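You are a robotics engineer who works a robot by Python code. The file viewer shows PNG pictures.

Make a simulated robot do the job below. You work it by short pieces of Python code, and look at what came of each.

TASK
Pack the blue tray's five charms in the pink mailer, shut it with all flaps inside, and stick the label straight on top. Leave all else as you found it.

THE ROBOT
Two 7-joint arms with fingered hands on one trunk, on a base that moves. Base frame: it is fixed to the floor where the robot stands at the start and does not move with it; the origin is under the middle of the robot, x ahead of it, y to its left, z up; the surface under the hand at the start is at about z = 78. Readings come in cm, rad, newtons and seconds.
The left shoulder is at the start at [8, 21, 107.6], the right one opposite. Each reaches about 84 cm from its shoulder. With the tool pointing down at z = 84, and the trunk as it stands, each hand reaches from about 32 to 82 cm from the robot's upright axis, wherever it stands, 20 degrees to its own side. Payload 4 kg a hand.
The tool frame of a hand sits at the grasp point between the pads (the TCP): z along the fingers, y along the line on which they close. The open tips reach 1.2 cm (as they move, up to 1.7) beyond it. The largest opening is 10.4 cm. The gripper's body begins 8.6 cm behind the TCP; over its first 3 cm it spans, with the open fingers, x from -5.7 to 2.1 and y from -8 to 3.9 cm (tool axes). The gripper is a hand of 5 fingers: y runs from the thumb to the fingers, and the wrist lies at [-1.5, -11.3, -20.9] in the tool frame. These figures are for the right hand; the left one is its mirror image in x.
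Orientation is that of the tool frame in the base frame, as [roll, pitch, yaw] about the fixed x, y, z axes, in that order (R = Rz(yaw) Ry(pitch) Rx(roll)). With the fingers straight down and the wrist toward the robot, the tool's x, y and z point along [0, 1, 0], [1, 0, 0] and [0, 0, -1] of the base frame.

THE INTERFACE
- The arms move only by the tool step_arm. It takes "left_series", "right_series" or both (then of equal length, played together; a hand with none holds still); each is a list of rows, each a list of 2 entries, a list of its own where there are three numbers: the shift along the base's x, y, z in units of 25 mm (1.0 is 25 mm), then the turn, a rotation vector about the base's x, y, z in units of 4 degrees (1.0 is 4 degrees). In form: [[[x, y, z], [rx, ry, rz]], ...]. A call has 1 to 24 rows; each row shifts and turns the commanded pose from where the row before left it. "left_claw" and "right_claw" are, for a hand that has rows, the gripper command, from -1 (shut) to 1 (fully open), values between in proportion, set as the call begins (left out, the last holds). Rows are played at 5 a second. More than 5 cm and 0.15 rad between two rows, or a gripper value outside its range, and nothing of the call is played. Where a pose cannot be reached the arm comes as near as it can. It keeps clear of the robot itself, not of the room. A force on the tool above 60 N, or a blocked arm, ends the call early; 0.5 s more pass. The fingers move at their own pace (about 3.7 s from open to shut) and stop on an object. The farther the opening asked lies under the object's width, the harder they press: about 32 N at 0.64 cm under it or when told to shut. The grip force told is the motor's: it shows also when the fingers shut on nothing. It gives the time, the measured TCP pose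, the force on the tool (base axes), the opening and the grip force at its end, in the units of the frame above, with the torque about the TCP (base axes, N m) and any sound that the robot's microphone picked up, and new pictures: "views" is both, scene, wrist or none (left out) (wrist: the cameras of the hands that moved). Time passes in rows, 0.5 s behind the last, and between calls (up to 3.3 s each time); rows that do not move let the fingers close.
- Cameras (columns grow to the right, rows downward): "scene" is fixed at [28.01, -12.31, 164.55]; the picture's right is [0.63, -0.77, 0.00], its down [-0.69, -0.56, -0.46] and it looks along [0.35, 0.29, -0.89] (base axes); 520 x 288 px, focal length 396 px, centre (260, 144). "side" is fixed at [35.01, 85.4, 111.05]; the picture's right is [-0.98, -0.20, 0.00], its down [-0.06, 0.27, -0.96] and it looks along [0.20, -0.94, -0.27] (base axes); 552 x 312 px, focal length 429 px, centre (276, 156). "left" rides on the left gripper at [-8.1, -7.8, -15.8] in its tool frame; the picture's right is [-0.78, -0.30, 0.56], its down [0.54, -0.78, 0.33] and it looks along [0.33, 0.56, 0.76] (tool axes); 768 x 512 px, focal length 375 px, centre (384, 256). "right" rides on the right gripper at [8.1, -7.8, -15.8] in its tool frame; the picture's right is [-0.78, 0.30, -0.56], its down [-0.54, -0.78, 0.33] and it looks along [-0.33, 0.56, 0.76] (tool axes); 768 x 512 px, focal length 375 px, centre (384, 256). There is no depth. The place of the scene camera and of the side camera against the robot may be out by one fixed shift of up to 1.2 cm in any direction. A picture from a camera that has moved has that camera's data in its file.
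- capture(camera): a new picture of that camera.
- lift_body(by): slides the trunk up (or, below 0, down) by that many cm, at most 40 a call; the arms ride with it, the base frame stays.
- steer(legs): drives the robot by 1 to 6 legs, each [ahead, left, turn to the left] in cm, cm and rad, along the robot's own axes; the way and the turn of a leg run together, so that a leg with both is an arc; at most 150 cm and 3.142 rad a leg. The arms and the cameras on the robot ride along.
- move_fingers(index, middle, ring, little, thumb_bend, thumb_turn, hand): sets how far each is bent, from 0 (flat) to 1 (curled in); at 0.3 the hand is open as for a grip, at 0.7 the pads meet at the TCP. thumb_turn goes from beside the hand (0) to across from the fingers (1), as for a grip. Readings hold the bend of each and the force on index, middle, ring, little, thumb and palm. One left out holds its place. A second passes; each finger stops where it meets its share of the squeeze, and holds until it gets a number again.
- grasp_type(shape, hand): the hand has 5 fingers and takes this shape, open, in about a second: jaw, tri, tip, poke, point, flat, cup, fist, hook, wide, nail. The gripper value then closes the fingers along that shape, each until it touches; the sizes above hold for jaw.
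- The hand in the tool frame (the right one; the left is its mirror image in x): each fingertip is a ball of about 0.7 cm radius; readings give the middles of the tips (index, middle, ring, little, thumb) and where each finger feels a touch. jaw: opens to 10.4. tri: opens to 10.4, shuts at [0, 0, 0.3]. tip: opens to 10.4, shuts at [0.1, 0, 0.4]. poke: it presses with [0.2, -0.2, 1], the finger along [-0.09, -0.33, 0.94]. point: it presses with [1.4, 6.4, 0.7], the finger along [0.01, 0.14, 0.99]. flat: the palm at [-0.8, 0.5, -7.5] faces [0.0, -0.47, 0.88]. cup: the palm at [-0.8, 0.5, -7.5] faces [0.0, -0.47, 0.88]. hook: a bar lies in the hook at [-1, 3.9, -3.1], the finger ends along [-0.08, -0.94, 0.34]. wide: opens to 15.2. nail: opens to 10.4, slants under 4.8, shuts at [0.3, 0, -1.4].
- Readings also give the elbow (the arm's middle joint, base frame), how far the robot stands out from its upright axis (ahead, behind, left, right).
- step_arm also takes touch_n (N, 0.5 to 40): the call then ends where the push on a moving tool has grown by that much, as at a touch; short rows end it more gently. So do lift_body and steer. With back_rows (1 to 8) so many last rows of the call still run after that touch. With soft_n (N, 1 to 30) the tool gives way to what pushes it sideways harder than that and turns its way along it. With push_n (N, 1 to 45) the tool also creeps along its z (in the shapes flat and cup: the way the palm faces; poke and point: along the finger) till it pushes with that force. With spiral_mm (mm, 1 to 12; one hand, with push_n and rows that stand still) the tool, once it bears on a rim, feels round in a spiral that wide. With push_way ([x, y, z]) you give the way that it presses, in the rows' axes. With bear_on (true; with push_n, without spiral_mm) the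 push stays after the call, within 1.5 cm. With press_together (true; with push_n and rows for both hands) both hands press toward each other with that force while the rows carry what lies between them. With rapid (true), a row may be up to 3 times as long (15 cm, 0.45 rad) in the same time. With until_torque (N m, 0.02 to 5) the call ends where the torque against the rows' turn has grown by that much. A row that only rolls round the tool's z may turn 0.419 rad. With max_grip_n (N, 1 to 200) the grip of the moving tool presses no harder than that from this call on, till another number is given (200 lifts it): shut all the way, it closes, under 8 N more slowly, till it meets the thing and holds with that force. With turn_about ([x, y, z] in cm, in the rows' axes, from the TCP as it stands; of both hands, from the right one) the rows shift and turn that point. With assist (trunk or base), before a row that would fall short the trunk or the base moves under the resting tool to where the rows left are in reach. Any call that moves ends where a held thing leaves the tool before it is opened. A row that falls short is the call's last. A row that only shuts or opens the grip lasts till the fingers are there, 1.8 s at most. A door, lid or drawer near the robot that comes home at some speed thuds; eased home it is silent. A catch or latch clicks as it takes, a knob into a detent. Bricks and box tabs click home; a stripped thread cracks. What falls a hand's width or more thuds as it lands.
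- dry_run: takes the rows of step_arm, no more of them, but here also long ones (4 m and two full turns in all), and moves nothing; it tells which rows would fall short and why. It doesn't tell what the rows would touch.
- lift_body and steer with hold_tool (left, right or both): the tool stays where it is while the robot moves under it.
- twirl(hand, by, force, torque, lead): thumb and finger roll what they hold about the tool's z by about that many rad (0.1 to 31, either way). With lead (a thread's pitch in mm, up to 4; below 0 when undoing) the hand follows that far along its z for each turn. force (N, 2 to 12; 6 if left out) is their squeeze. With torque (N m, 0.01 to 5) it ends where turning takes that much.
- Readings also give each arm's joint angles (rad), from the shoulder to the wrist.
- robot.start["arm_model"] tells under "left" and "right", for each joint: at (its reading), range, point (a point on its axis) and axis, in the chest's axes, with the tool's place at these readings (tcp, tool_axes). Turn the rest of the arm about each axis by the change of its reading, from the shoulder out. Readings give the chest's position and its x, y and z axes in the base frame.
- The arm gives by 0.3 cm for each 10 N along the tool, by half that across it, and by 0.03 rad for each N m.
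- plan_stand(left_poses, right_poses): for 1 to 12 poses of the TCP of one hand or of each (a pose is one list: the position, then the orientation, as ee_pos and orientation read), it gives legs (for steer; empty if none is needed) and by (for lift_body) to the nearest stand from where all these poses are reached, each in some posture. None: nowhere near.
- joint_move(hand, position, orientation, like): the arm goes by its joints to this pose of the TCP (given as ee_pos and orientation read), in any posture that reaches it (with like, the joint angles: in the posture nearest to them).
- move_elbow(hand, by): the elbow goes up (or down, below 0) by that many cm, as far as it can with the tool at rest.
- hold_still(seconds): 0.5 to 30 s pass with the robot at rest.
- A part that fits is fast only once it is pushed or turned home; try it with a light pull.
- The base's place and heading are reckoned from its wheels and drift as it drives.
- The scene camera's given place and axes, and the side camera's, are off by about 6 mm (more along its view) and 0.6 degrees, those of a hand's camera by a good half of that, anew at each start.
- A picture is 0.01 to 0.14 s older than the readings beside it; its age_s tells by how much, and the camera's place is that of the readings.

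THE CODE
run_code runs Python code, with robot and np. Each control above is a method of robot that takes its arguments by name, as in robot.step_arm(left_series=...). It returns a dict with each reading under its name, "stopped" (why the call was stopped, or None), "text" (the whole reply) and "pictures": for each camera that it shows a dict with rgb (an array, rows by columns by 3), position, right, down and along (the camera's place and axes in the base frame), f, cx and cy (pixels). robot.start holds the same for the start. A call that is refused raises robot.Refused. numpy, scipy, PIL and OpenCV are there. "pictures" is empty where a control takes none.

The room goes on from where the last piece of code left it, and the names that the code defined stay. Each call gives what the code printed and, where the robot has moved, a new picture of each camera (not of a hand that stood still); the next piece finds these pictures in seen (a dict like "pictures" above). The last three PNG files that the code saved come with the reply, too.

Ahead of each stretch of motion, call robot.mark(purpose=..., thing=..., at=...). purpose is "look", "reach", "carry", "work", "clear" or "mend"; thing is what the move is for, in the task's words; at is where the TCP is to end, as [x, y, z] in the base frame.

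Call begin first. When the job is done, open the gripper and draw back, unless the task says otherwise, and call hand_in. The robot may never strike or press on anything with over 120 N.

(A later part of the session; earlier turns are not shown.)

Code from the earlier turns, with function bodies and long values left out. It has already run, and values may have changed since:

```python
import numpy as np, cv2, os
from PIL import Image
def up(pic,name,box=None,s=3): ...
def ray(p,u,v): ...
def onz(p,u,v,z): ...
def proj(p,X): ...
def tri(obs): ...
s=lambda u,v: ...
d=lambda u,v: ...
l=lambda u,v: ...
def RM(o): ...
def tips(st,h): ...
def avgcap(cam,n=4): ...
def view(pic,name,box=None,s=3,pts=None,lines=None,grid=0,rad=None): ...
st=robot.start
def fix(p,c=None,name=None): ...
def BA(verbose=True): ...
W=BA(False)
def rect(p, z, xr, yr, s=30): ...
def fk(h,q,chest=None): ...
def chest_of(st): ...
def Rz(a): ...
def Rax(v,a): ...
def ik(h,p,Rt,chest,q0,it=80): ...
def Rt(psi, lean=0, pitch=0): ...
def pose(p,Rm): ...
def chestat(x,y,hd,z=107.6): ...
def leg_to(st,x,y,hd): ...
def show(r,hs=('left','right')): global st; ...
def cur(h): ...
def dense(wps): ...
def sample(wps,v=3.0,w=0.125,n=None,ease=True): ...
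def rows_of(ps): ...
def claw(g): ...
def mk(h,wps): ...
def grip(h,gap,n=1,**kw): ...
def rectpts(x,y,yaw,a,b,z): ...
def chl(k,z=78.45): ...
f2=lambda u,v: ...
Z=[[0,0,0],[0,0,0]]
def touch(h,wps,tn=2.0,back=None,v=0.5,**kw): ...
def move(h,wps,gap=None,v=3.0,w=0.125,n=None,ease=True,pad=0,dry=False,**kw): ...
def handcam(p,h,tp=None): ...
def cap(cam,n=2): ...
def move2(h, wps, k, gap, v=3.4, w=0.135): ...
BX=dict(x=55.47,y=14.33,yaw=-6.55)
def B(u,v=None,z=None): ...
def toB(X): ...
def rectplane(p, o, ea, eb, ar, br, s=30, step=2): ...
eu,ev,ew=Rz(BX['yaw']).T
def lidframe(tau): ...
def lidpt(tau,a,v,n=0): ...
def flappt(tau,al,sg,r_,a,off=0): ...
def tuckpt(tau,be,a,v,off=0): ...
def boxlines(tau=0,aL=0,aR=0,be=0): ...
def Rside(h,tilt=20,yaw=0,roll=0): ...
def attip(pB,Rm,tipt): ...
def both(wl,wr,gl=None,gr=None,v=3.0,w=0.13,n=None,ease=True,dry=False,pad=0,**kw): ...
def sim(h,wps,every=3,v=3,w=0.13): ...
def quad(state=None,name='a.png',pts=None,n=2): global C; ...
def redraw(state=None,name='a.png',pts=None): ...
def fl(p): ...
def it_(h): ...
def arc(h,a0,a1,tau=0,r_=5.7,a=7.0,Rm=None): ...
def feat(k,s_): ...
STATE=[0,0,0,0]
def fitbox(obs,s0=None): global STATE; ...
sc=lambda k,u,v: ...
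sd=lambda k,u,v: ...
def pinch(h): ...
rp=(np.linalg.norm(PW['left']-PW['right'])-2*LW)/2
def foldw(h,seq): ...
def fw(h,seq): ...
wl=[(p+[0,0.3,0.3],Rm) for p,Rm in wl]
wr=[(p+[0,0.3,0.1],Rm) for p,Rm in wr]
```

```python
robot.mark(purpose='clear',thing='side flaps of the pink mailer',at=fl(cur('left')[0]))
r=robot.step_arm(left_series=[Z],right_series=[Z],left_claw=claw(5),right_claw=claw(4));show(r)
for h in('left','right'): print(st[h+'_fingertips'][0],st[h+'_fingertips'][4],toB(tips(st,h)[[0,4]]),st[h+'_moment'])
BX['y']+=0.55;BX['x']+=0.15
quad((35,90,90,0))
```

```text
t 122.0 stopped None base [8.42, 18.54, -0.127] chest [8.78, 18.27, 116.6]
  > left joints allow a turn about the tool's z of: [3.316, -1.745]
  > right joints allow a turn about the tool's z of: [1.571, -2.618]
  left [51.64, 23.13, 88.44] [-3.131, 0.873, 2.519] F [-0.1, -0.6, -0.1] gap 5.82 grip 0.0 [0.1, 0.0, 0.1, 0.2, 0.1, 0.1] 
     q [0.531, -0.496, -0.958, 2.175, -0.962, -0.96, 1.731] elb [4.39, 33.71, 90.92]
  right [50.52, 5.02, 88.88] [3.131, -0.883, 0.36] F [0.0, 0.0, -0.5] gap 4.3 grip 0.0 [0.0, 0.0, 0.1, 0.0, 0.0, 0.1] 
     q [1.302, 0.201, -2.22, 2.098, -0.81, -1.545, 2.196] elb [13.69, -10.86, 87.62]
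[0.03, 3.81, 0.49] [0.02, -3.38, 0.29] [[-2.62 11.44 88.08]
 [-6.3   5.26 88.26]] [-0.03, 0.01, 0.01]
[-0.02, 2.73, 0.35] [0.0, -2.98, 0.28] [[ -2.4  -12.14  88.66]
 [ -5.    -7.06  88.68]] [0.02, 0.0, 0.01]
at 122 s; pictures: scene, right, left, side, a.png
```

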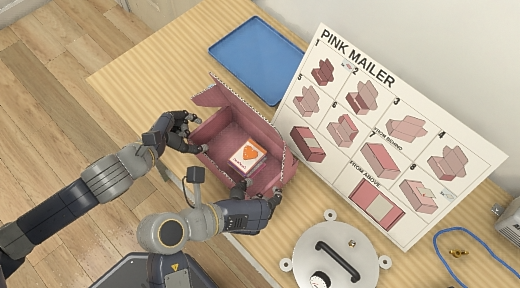

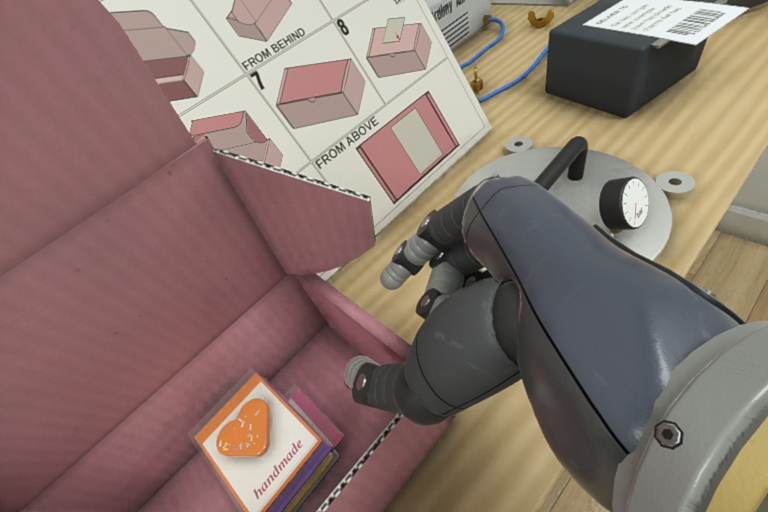

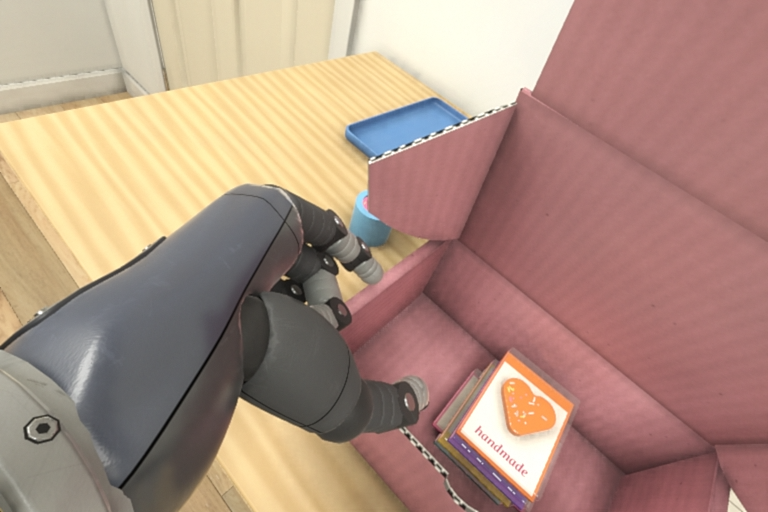

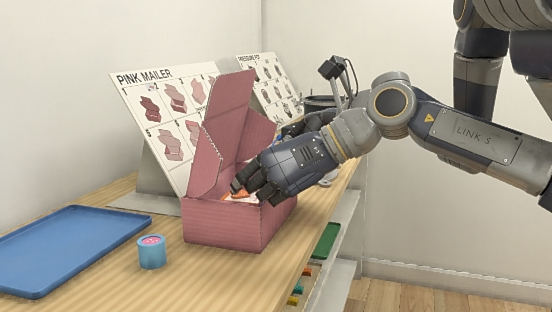

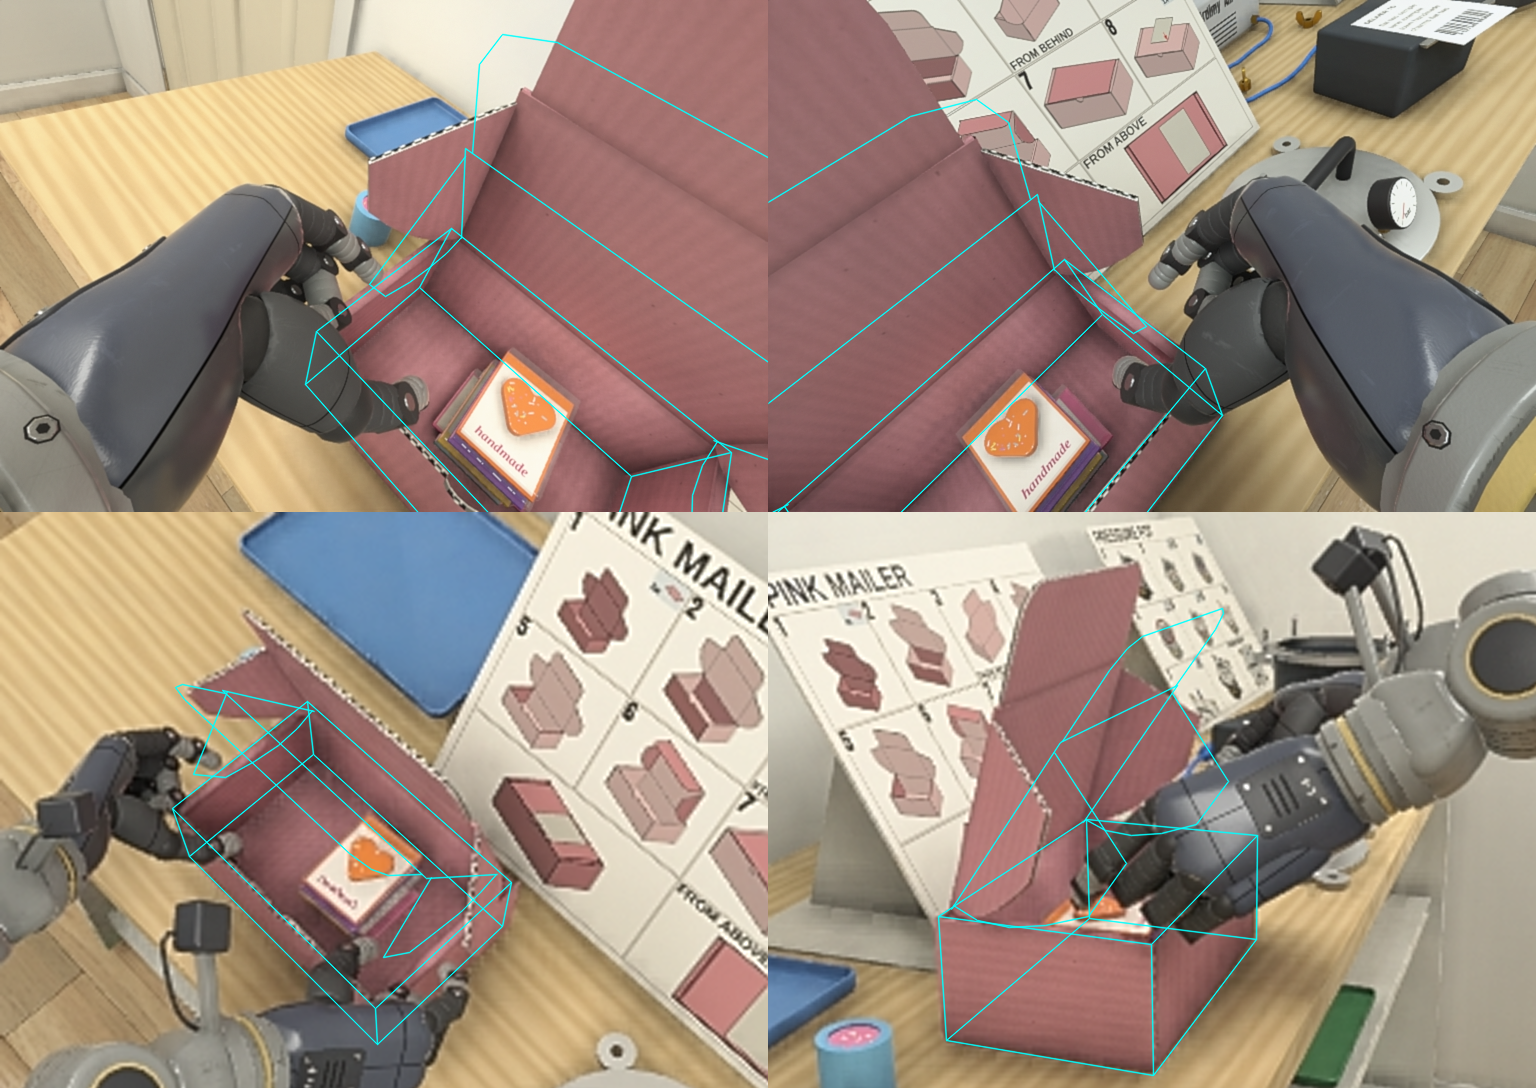

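```python
fitbox([sc('FLt',173,808),sc('FRb',378,1044),sd('FLb',1153,1076),sd('BLb',945,1041),sd('FLt',1152,944),('left','lidL',522,91),('right','lidR',208,139),('left','upL',368,161),('right','upR',370,199),('left','loL',369,210),('right','loR',376,244),sd('upL',1048,812),sd('upR',1202,718),sc('upL',186,691),sc('lidL',267,648),sd('lidL',996,708)],[16,58,58,0])
redraw(STATE)
Image.fromarray(rectplane(C['scene'],np.array(W['sheetTL']),(W['sheetTR']-W['sheetTL'])/np.linalg.norm(W['sheetTR']-W['sheetTL']),eu*0.5+ew*0.866,(0,43),(-31,0),28,100)).save('b.png')
```

```text
{'x': 55.67, 'y': 14.9, 'yaw': -6.35} [17.5 56.4 56.4  0. ] res [-0.3  0.1 -0.  -0.3 -0.1 -0.5  0.  -0.3 -0.3 -0.   0.7 -0.3 -1.5 -1.5  0.5  0.5  0.3  0.   0.3  0.1 -0.2 -0.3 -0.2  1.1  1.3  0.2 -1.7 -0.4 -2.7 -1.4  1.5
 -0.3]
at 122 s; pictures: a.png, b.png
```

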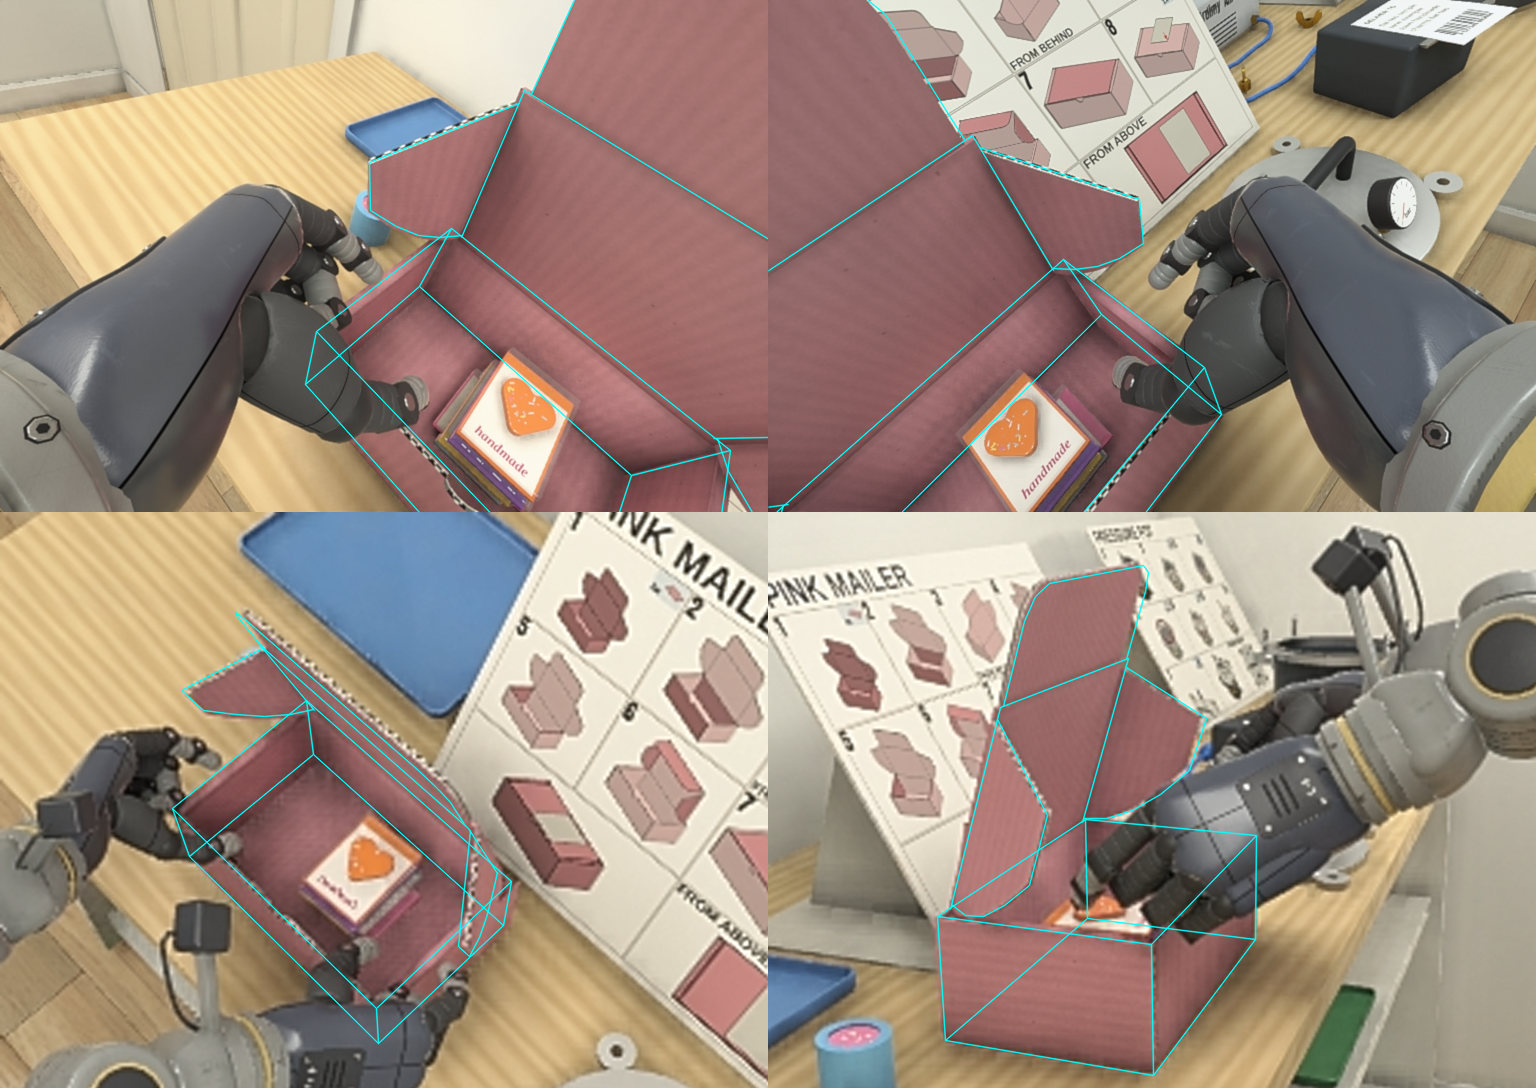

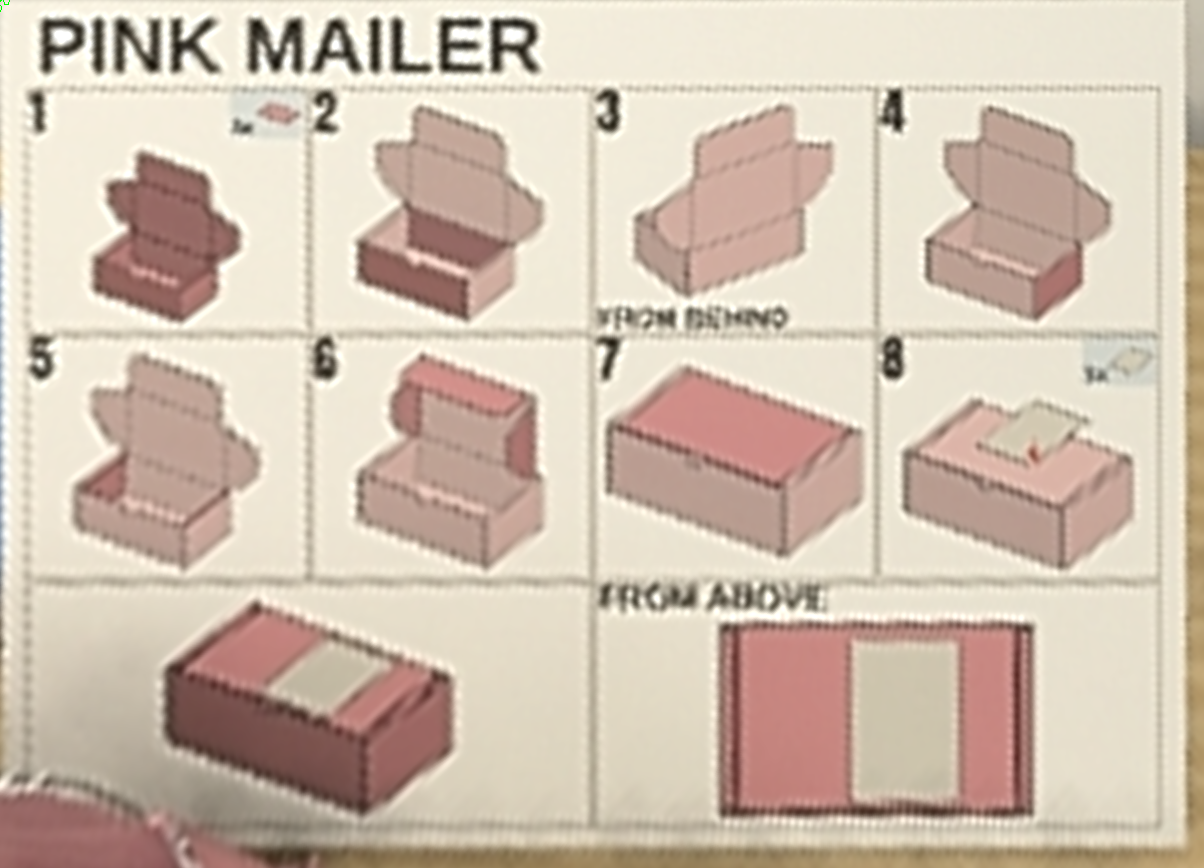

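```python
from scipy.spatial import cKDTree
def boxcloud(tau,aL,aR,be):
    o={}
    g=lambda a,b:np.arange(a,b+.01,0.4)
    o['walls']=[(u,v,z) for z in g(78,86) for u,v in [(x,y) for x in(-6.6,6.6) for y in g(-10.6,10.6)]+[(x,y) for y in(-10.7,-9.9,9.9,10.7) for x in g(-6.6,6.6)]]
    o['lid']=[lidpt(tau,a,v,-.15) for a in g(0,13) for v in g(-9.6,9.6)]
    o['tuck']=[tuckpt(tau,be,a,v,.15) for a in g(0.2,7) for v in g(-9.2,9.2)]
    o['flaps']=[flappt(tau,al,sg,r_,a,.15) for al,sg in((aL,1),(aR,-1)) for r_ in g(0.1,6.9) for a in g(np.interp(r_,[0,1.7,3.5,5.2,6.9],[.3,.6,1.6,3.3,5.6]),12.3-r_*2.5/6.9)]
    o={k:np.array([B(p) for p in v]) for k,v in o.items()}
    o['sheet']=np.array([W['sheetTL']+(W['sheetTR']-W['sheetTL'])*a-(eu*.5+ew*.866)*b for a in np.linspace(0,1,60) for b in g(0,30)])
    return {k:cKDTree(v) for k,v in o.items()}
def handpts(h,gap,shape='jaw'):
    m=-1 if h=='left' else 1;t=gap/2+.65;o=[]
    def chain(nm,ps):
        for a,b in zip(ps[:-1],ps[1:]):
            for f in np.linspace(0,1,4): o.append((nm,np.array(a)*(1-f)+np.array(b)*f))
    for nm,x0,x1,dz in(('idx',.6 if shape=='jaw' else 0,1.2,0),('mid',-1.1,-.9,0),('ring',-2.8,-2.9,-.4),('lit',-4.3,-4.8,-1.9)):
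        if shape=='tip' and nm!='idx': chain(nm,[(x0,-.3,-4.7+dz,.7),(x0,1,-3.3+dz,.75),(x1,3,-4.8+dz*.6,.9),(x1,1.8,-8.8,1.3)])
        else: chain(nm,[(x0,t,.35+dz,.7),(x0,t*.78+1.5,-1.3+dz,.75),((x0+x1)/2,t*.42+2.9,-4.2+dz*.6,.9),(x1,1.8,-8.8,1.3)])
    chain('thumb',[(0,-t,.25,.7),(0,-t*.62-1.8,-1.9,.9),(0,-t*.25-3.3,-5.5,1.5),(0,-3.8,-10,1.8)])
    chain('palm',[(-1.7,0,-10,2.6),(-1.5,-6,-14,3.3),(-1.5,-11.3,-20.9,4.3)])
    chain('cam',[(2,-9.5,-18,.7),(7,-9,-17.3,.7)]);chain('cam',[(8.5,-8.6,-16.9,2.4)]*2)
    return [n for n,_ in o],np.array([p[:3]*[m,1,1] for _,p in o]),np.array([p[3] for _,p in o])
def clear(h,poses,gap,cloud,shape='jaw',lim=1.5):
    for i,(p,Rm) in enumerate(poses):
        nm,hp,rad=handpts(h,gap(i) if callable(gap) else gap,shape);X=p+hp@Rm.T;out=[]
        for k,tr in cloud.items():
            dd=tr.query(X)[0]-rad-.15;j=dd.argmin()
            if dd[j]<lim: out.append(f'{k}:{nm[j]} {dd[j]:.1f}')
        if (X[:,2]-rad).min()<78+lim: out.append('table %.1f'%((X[:,2]-rad).min()-78))
        if out: print(h,i,toB(p),out)
def Rstr(h,tau,yaw=-40,tilt=15):
    Rb_=Rz(BX['yaw']);return Rb_@Rax([0,1,0],-tau)@Rb_.T@Rside(h,tilt,yaw)
def strad(h,tau,vth,a=8.3,n=1.0,tipI=None,tipT=None):
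    sg=1 if h=='left' else -1;Rm=Rstr(h,tau)
    tI=np.array(tipI if tipI is not None else [-.6*sg,3.4,.4]);tT=np.array(tipT if tipT is not None else [0,-3.4,.25])
    dv=(Rz(BX['yaw']).T@Rm@(tT-tI))[1]
    return attip(lidpt(tau,a,sg*vth-dv,-n),Rm,tI)
cl=boxcloud(*STATE);W1={};W2={}
for h,sg in(('left',1),('right',-1)):
    W1[h]=[(B(-5.8,sg*13,89.6),Rside(h,38,50)),(B(-4.5,sg*21,91.5),Rside(h,28,15,5))]
    W2[h]=[strad(h,17.5,17,n=1.6),strad(h,17.5,14.2,n=1.5)]
    clear(h,sample(mk(h,W1[h])),5.5,cl,'tip')
    ps=sample([W1[h][-1]]+W2[h],n=11);clear(h,ps,lambda i:max(5.5,10.4-.56*i),cl)
    print('final');clear(h,[strad(h,17.5,10.2,n=1.3)],5.5,boxcloud(17.5,94,94,0));clear(h,[strad(h,47,10.2,a=7.6)],5.5,boxcloud(47,94,94,0))
    sim(h,W1[h]+W2[h]+[strad(h,17.5,10.2),strad(h,47,10.2,a=7.6)],5)
```

```text
left 0 [-4.92  7.74 88.44] ['walls:idx 1.3']
left 10 [ 3.47 13.2  93.36] ['lid:idx 1.0', 'flaps:idx 1.0']
left 11 [ 3.38 12.2  93.33] ['lid:idx 0.5', 'flaps:idx 0.7']
final
left 0 [ 3.19  8.2  93.27] ['lid:idx 0.3', 'flaps:thumb -0.2']
left 0 [ 0.38  8.2  90.04] ['walls:thumb 1.2', 'lid:idx 0.0', 'flaps:thumb -0.2']
left 0 tcp [-4.92  7.74 88.44] cam [-14.56   4.62 104.81] wr [-25.26   6.41 100.82] el [-52.82  12.91  90.69] 0.0 0.39 [ 0.53 -0.49 -0.95  2.18 -0.95 -0.96  1.72]
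left 5 tcp [-5.65 17.86 90.58] cam [-17.24  20.46 105.74] wr [-25.66  26.35 100.42] el [-52.6   18.1   89.91] 0.0 0.31 [ 0.02 -0.41  0.38  2.25  0.79 -0.89  0.5 ]
left 10 tcp [-2.76 20.64 92.1 ] cam [-11.96  31.22 105.29] wr [-14.73  40.22  98.57] el [-32.25  18.52  87.33] 0.0 0.2 [ 0.15  0.27  0.7   1.68  1.17 -1.81 -0.12]
left 15 tcp [ 2.7  16.85 93.26] cam [  0.72  31.61 105.46] wr [ 4.39 40.07 98.46] el [-23.27  29.47  93.25] 0.0 0.14 [ 0.59  0.74 -0.24  0.95  1.54 -1.87 -0.41]
left 20 tcp [ 1.3   8.1  91.57] cam [ -2.99  22.96 103.04] wr [ 2.81 31.2  97.34] el [-26.66  29.88  91.49] 0.0 0.43 [ 0.68  0.63 -0.64  1.18  1.74 -1.57 -0.59]
left 23 tcp [ 0.38  8.2  90.04] cam [ -6.58  23.1  100.05] wr [ 0.59 31.27 96.07] el [-28.96  30.11  90.59] 0.0 0.48 [ 0.77  0.57 -0.73  1.26  1.77 -1.53 -0.86]
right 0 [ -4.03 -10.38  88.88] ['flaps:idx 1.1']
right 1 [ -4.41 -10.77  88.99] ['flaps:idx 1.3']
right 10 [  3.46 -13.2   93.35] ['lid:idx 0.9', 'flaps:idx 1.0']
right 11 [  3.38 -12.2   93.33] ['lid:idx 0.5', 'flaps:idx 0.7']
final
right 0 [ 3.19 -8.2  93.27] ['lid:idx 0.3', 'flaps:thumb -0.2']
right 0 [ 0.38 -8.2  90.04] ['walls:thumb 1.2', 'lid:idx 0.0', 'flaps:thumb -0.2']
right 0 tcp [ -4.03 -10.38  88.88] cam [-13.93  -6.28 105.07] wr [-24.45  -7.79 100.93] el [-37.65 -31.37  87.73] 0.0 0.42 [ 1.12  0.25 -2.08  2.09 -0.77 -1.59  2.24]
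right 5 tcp [ -5.24 -17.25  90.48] cam [-16.97 -19.65 105.76] wr [-25.11 -25.72 100.57] el [-43.05 -49.73 103.01] 0.0 0.24 [ 1.63  1.06 -2.31  2.27 -0.32 -0.7   2.4 ]
right 10 tcp [ -3.24 -20.5   92.09] cam [-12.86 -31.08 105.22] wr [-15.32 -40.02  98.56] el [-37.92 -52.99 113.56] 0.0 0.4 [ 1.44  1.43 -2.17  1.78  0.23  0.45  2.06]
right 15 tcp [  2.57 -16.74  93.24] cam [  0.23 -31.74 105.35] wr [  4.07 -39.97  98.45] el [-22.2  -47.06 111.25] 0.0 0.6 [ 0.86  1.37 -1.96  1.03 -0.06  1.22  2.29]
right 20 tcp [ 1.63 -8.09 91.56] cam [ -2.89 -23.21 102.87] wr [  3.11 -31.18  97.33] el [-21.59 -45.26 107.12] 0.0 0.74 [ 0.8   1.23 -1.82  1.19 -0.25  1.    2.12]
right 23 tcp [ 0.38 -8.2  90.04] cam [ -6.73 -23.37  99.84] wr [  0.58 -31.27  96.07] el [-24.51 -45.86 103.96] 0.0 0.8 [ 0.9   1.12 -1.76  1.27 -0.39  0.96  1.91]
at 122 s; pictures: none, as the robot has not moved
```

```python
robot.mark(purpose='mend',thing='side flaps of the pink mailer',at=fl(W2['left'][-1][0]))
r=both(W1['left'],W1['right'])
for h in('left','right'): show(robot.grasp_type(shape='jaw',hand=h),(h,))
r=both(W2['left'],W2['right'],gl=5.4,gr=5.4,n=13)
for h in('left','right'): print(st[h+'_fingertips'],toB(tips(st,h)[[0,4]]))
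quad(STATE)
```

```text
t 124.5 stopped None base [8.42, 18.54, -0.127] chest [8.81, 18.23, 116.61]
  > left joints allow a turn about the tool's z of: [3.142, -1.047]
  > right joints allow a turn about the tool's z of: [0.698, -6.109]
  left [53.52, 36.2, 91.42] [2.956, 1.07, 1.56] F [-0.8, 0.1, 0.3] gap 5.02 grip 0.0 [0.1, 0.1, 0.0, 0.0, 0.0, 0.0] 
     q [0.122, -0.033, 0.653, 1.955, 1.196, -1.468, 0.037] elb [16.94, 37.0, 86.78]
  right [48.93, -5.27, 91.02] [2.973, -1.053, 1.359] F [0.1, -1.1, -0.4] gap 4.09 grip 0.0 [0.0, 0.0, 0.0, 0.1, 0.0, 0.0] 
     q [1.684, 1.272, -2.169, 2.007, -0.223, 0.079, 2.384] elb [5.33, -31.46, 108.93]
t 125.4 stopped None base [8.42, 18.54, -0.127] chest [8.81, 18.23, 116.6]
  left [53.52, 36.16, 91.4] [2.962, 1.07, 1.567] F [0.3, 0.3, 0.1] gap 9.45 grip 0.0 [0.1, 0.0, 0.1, 0.0, 0.1, 0.0] 
     q [0.122, -0.033, 0.651, 1.955, 1.194, -1.466, 0.038] elb [16.65, 36.69, 86.45]
t 126.4 stopped None base [8.42, 18.54, -0.127] chest [8.81, 18.23, 116.6]
  right [48.95, -5.25, 91.0] [2.973, -1.053, 1.359] F [0.3, 0.5, 0.2] gap 9.42 grip 0.1 [0.1, 0.0, 0.0, 0.0, 0.0, 0.0] 
     q [1.684, 1.271, -2.169, 2.007, -0.223, 0.077, 2.384] elb [5.33, -31.46, 108.93]
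t 129.8 stopped None base [8.42, 18.54, -0.127] chest [8.98, 18.22, 116.71]
  > left joints allow a turn about the tool's z of: [0.524, -2.443]
  > right joints allow a turn about the tool's z of: [0.698, -0.698]
  left [60.39, 26.85, 93.52] [2.661, 1.062, 0.313] F [0.1, 0.0, -0.3] gap 5.35 grip 0.1 [0.0, 0.0, 0.0, 0.1, 0.1, 0.0] 
     q [0.389, 0.726, -0.045, 0.979, 1.424, -1.894, -0.396] elb [37.07, 42.81, 92.84]
  right [57.65, 2.27, 93.43] [2.648, -1.059, 2.623] F [0.8, 0.5, 0.1] gap 5.37 grip 0.0 [0.0, 0.0, 0.0, 0.0, 0.0, 0.1] 
     q [0.77, 1.3, -1.838, 1.005, -0.188, 1.22, 2.347] elb [30.69, -27.43, 109.23]
[[-0.56, 3.36, 0.38], [1.16, 3.42, 0.41], [2.67, 3.46, -0.02], [4.23, 3.67, -1.19], [-0.04, -3.38, 0.27]] [[ 5.38  9.85 94.6 ]
 [ 0.73 14.37 92.68]]
[[0.6, 3.36, 0.38], [-1.02, 3.37, 0.32], [-2.82, 3.52, 0.08], [-4.33, 3.67, -1.17], [-0.01, -3.44, 0.25]] [[  5.34  -9.77  94.57]
 [  0.73 -14.36  92.52]]
at 130 s; pictures: scene, right, left, side, a.png
```

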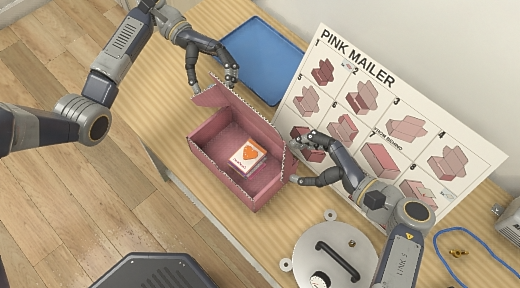

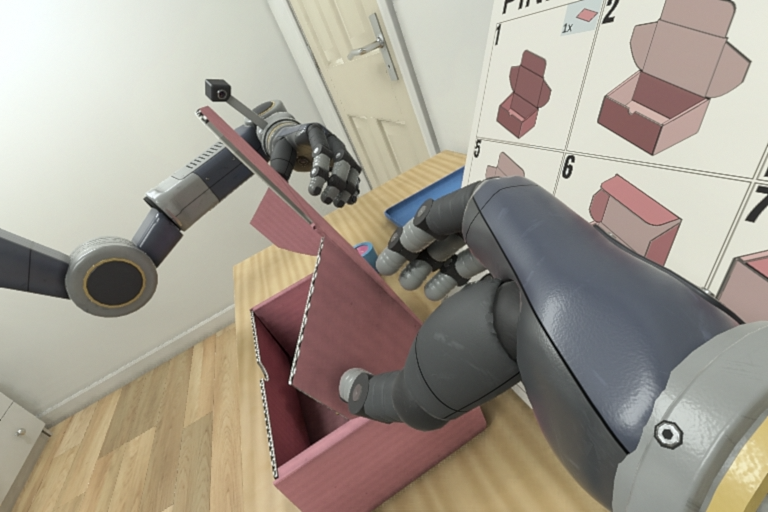

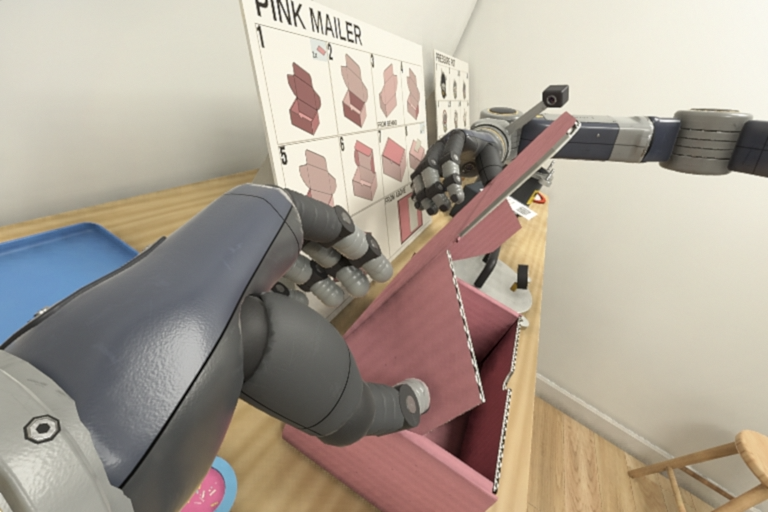

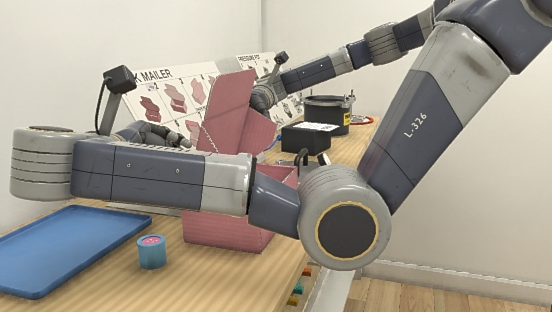

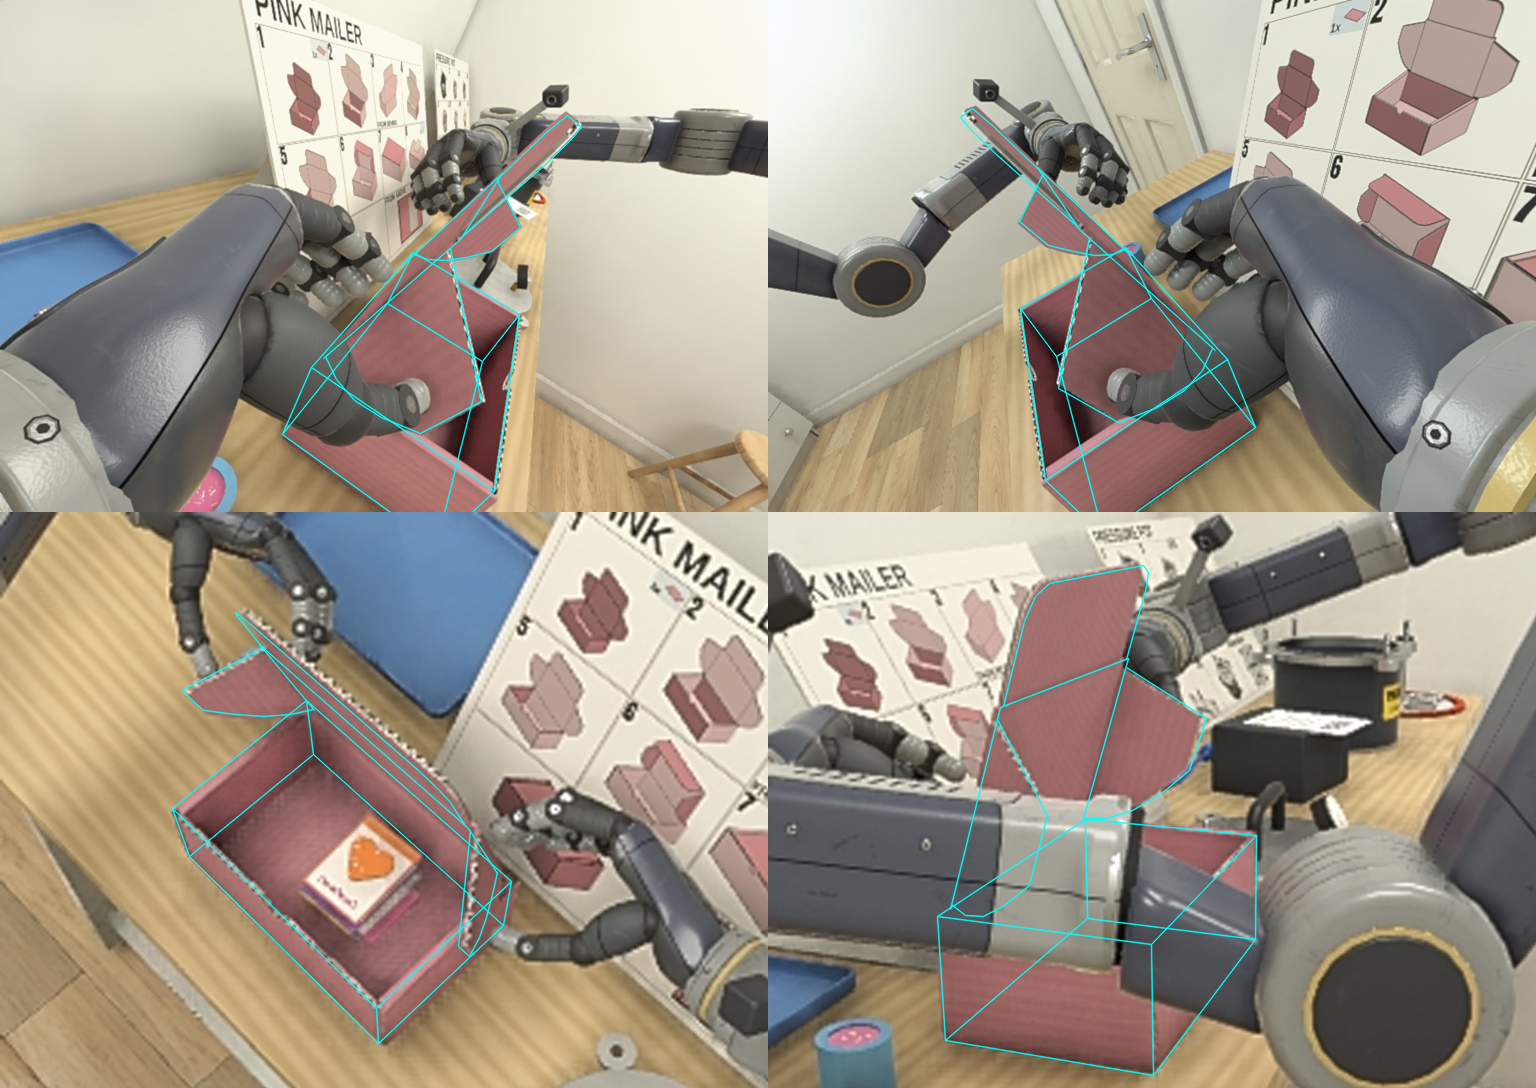

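```python
robot.mark(purpose='work',thing='side flaps and lid of the pink mailer',at=fl(strad('left',48,10.2,a=7.4)[0]))
wp={h:[strad(h,17.5,12,a=8.3,n=1.3),strad(h,18.5,10.15,a=8.1,n=1.0),strad(h,27,10.05,a=7.8)] for h in('left','right')}
r=both(wp['left'],wp['right'],v=0.9,w=0.06)
for h in('left','right'): print(st[h+'_fingertips'],toB(tips(st,h)[[0,4]]))
quad((27,95,95,0))
```

```text
t 132.0 stopped None base [8.42, 18.54, -0.127] chest [9.05, 18.29, 116.58]
  > left joints allow a turn about the tool's z of: [0.698, -2.967]
  > right joints allow a turn about the tool's z of: [0.873, -1.047]
  left [58.71, 22.42, 92.08] [2.546, 0.902, 0.206] F [-0.6, 1.3, 0.2] gap 5.46 grip 0.1 [0.0, 0.0, 0.0, 0.0, 1.5, 0.0] 
     q [0.314, 0.607, -0.047, 1.131, 1.424, -1.794, -0.518] elb [34.37, 41.05, 90.75]
  right [56.6, 6.71, 91.92] [2.553, -0.908, 2.693] F [0.6, -1.0, 0.7] gap 5.37 grip 0.0 [0.3, 0.0, 0.1, 0.0, 1.7, 0.0] 
     q [0.785, 1.25, -1.824, 1.166, -0.243, 1.026, 2.217] elb [29.72, -27.59, 107.85]
[[-0.56, 3.36, 0.38], [1.16, 3.42, 0.41], [2.67, 3.46, -0.02], [4.23, 3.67, -1.19], [-0.08, -3.49, 0.28]] [[ 3.96  5.24 93.49]
 [-0.35  9.86 90.79]]
[[0.6, 3.36, 0.38], [-1.02, 3.37, 0.32], [-2.82, 3.52, 0.08], [-4.33, 3.67, -1.17], [-0.02, -3.44, 0.31]] [[  3.63  -5.48  93.35]
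 [ -0.67 -10.01  90.57]]
at 132 s; pictures: scene, right, left, side, a.png
```

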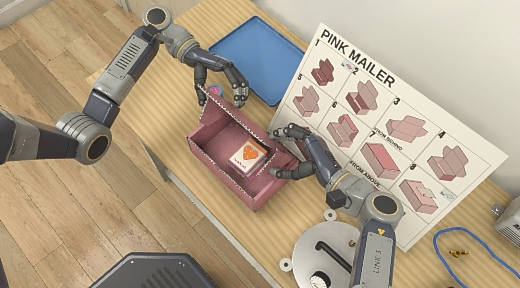

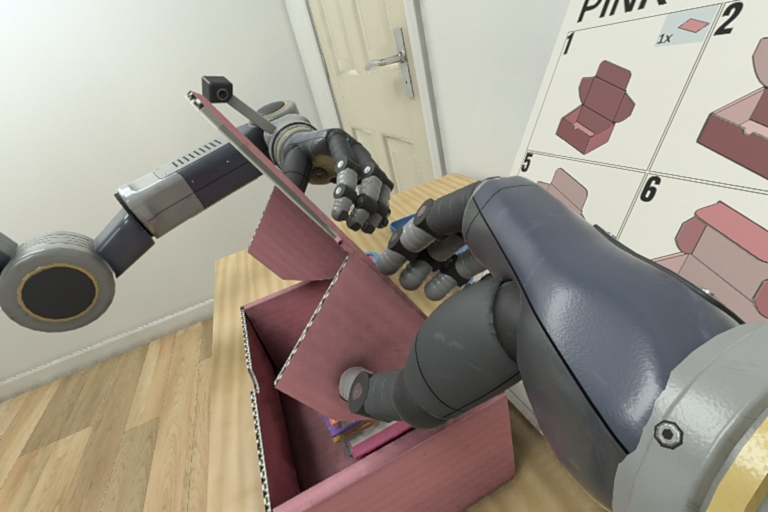

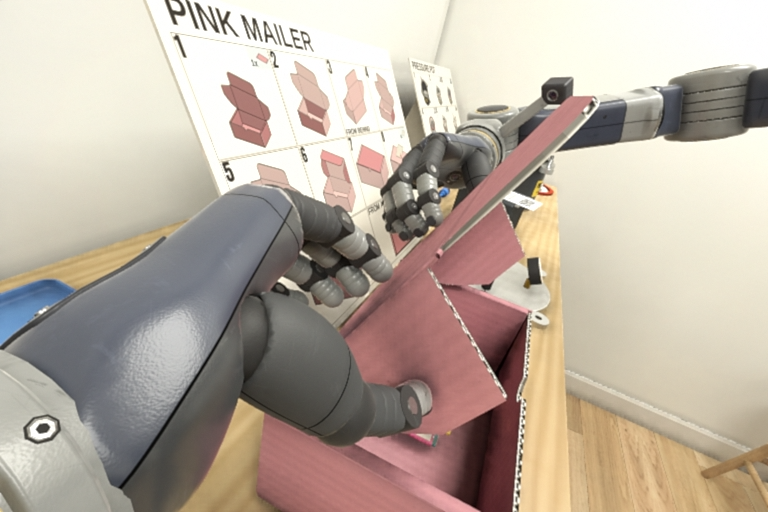

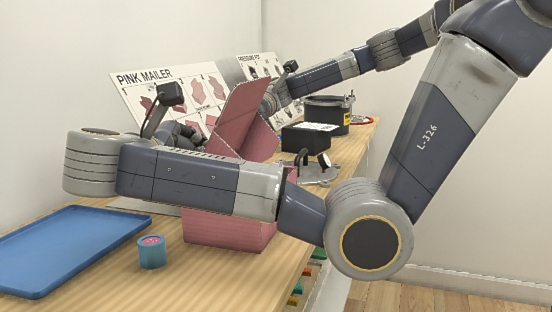

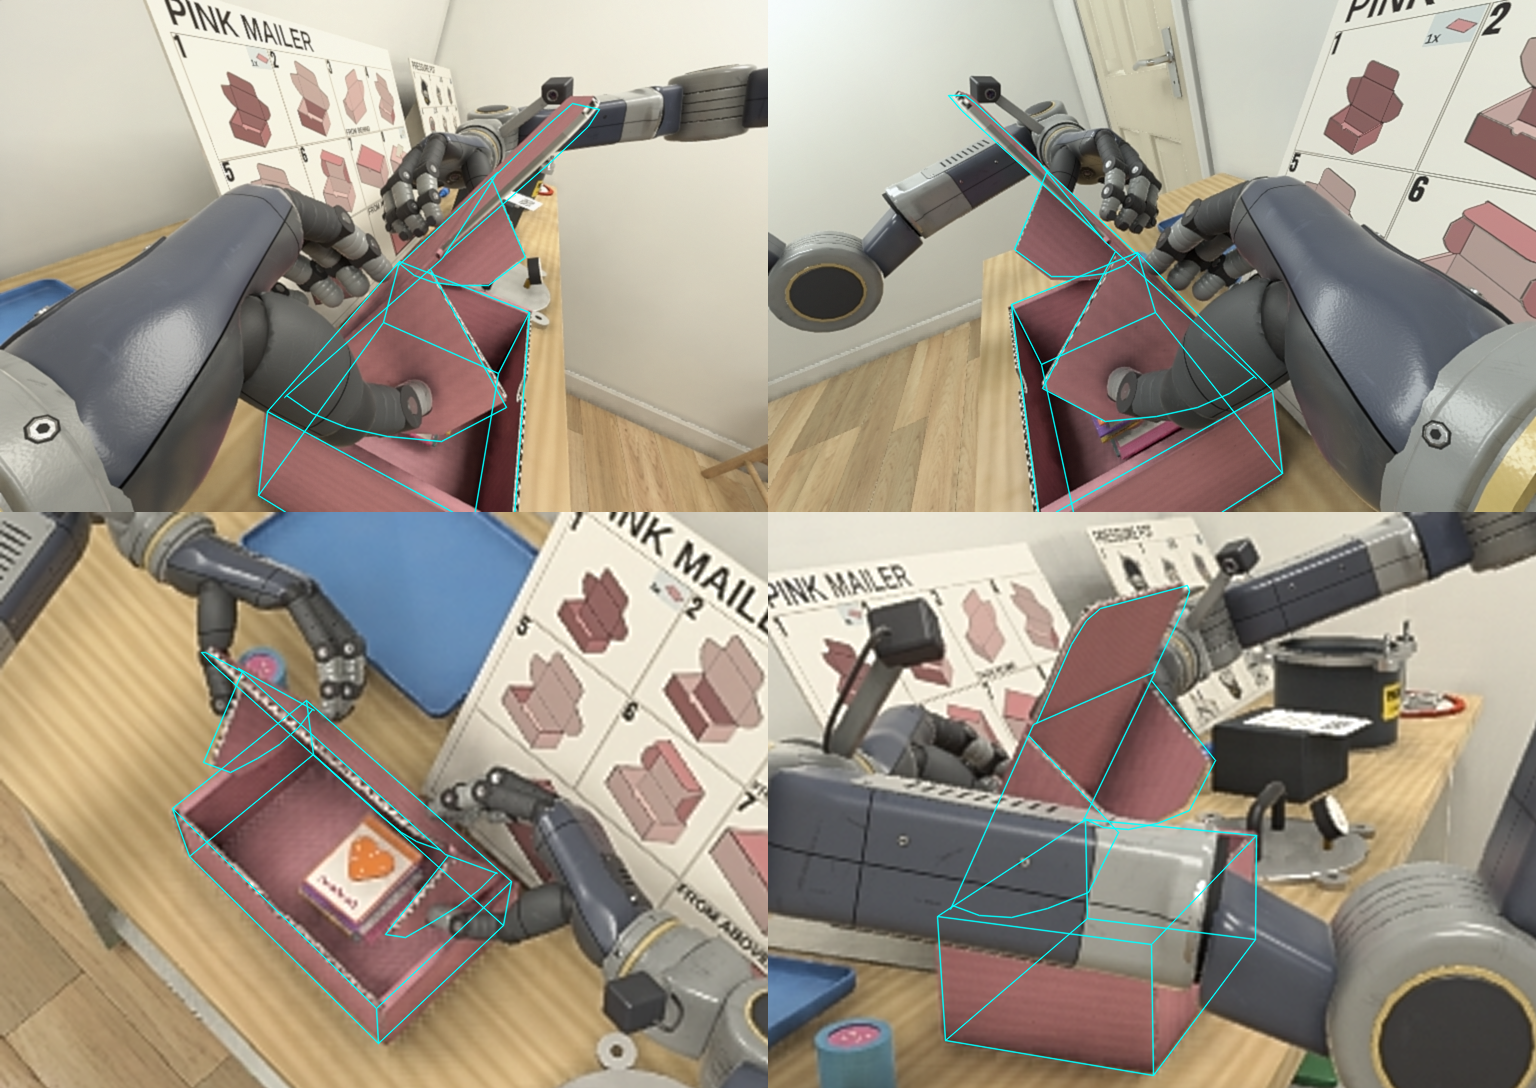

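```python
wp={h:[strad(h,37,10.15,a=7.6),strad(h,47,10.3,a=7.4)] for h in('left','right')}
r=both(wp['left'],wp['right'],v=0.9,w=0.07)
for h in('left','right'): print(toB(tips(st,h)[[0,4]]))
quad((47,92,92,0))
```

```text
t 134.0 stopped None base [8.42, 18.54, -0.127] chest [9.05, 18.27, 116.58]
  > left joints allow a turn about the tool's z of: [1.047, -1.92]
  > right joints allow a turn about the tool's z of: [1.047, -1.396]
  left [57.04, 23.15, 89.79] [2.408, 0.57, 0.126] F [0.8, 0.9, 2.0] gap 5.49 grip 0.1 [1.8, 0.1, 0.0, 0.0, 1.1, 0.0] 
     q [0.339, 0.469, -0.021, 1.264, 1.445, -1.759, -0.86] elb [30.59, 40.61, 88.97]
  right [55.4, 6.49, 89.86] [2.417, -0.567, 2.795] F [0.5, -0.3, 0.7] gap 5.43 grip 0.0 [0.1, 0.0, 0.0, 0.0, 1.2, 0.0] 
     q [0.894, 1.147, -1.785, 1.272, -0.349, 0.958, 1.88] elb [26.61, -27.99, 104.69]
[[ 1.77  5.74 91.85]
 [-1.53 10.49 87.6 ]]
[[  1.83  -5.82  91.82]
 [ -1.19 -10.43  87.64]]
at 134 s; pictures: scene, right, left, side, a.png
```

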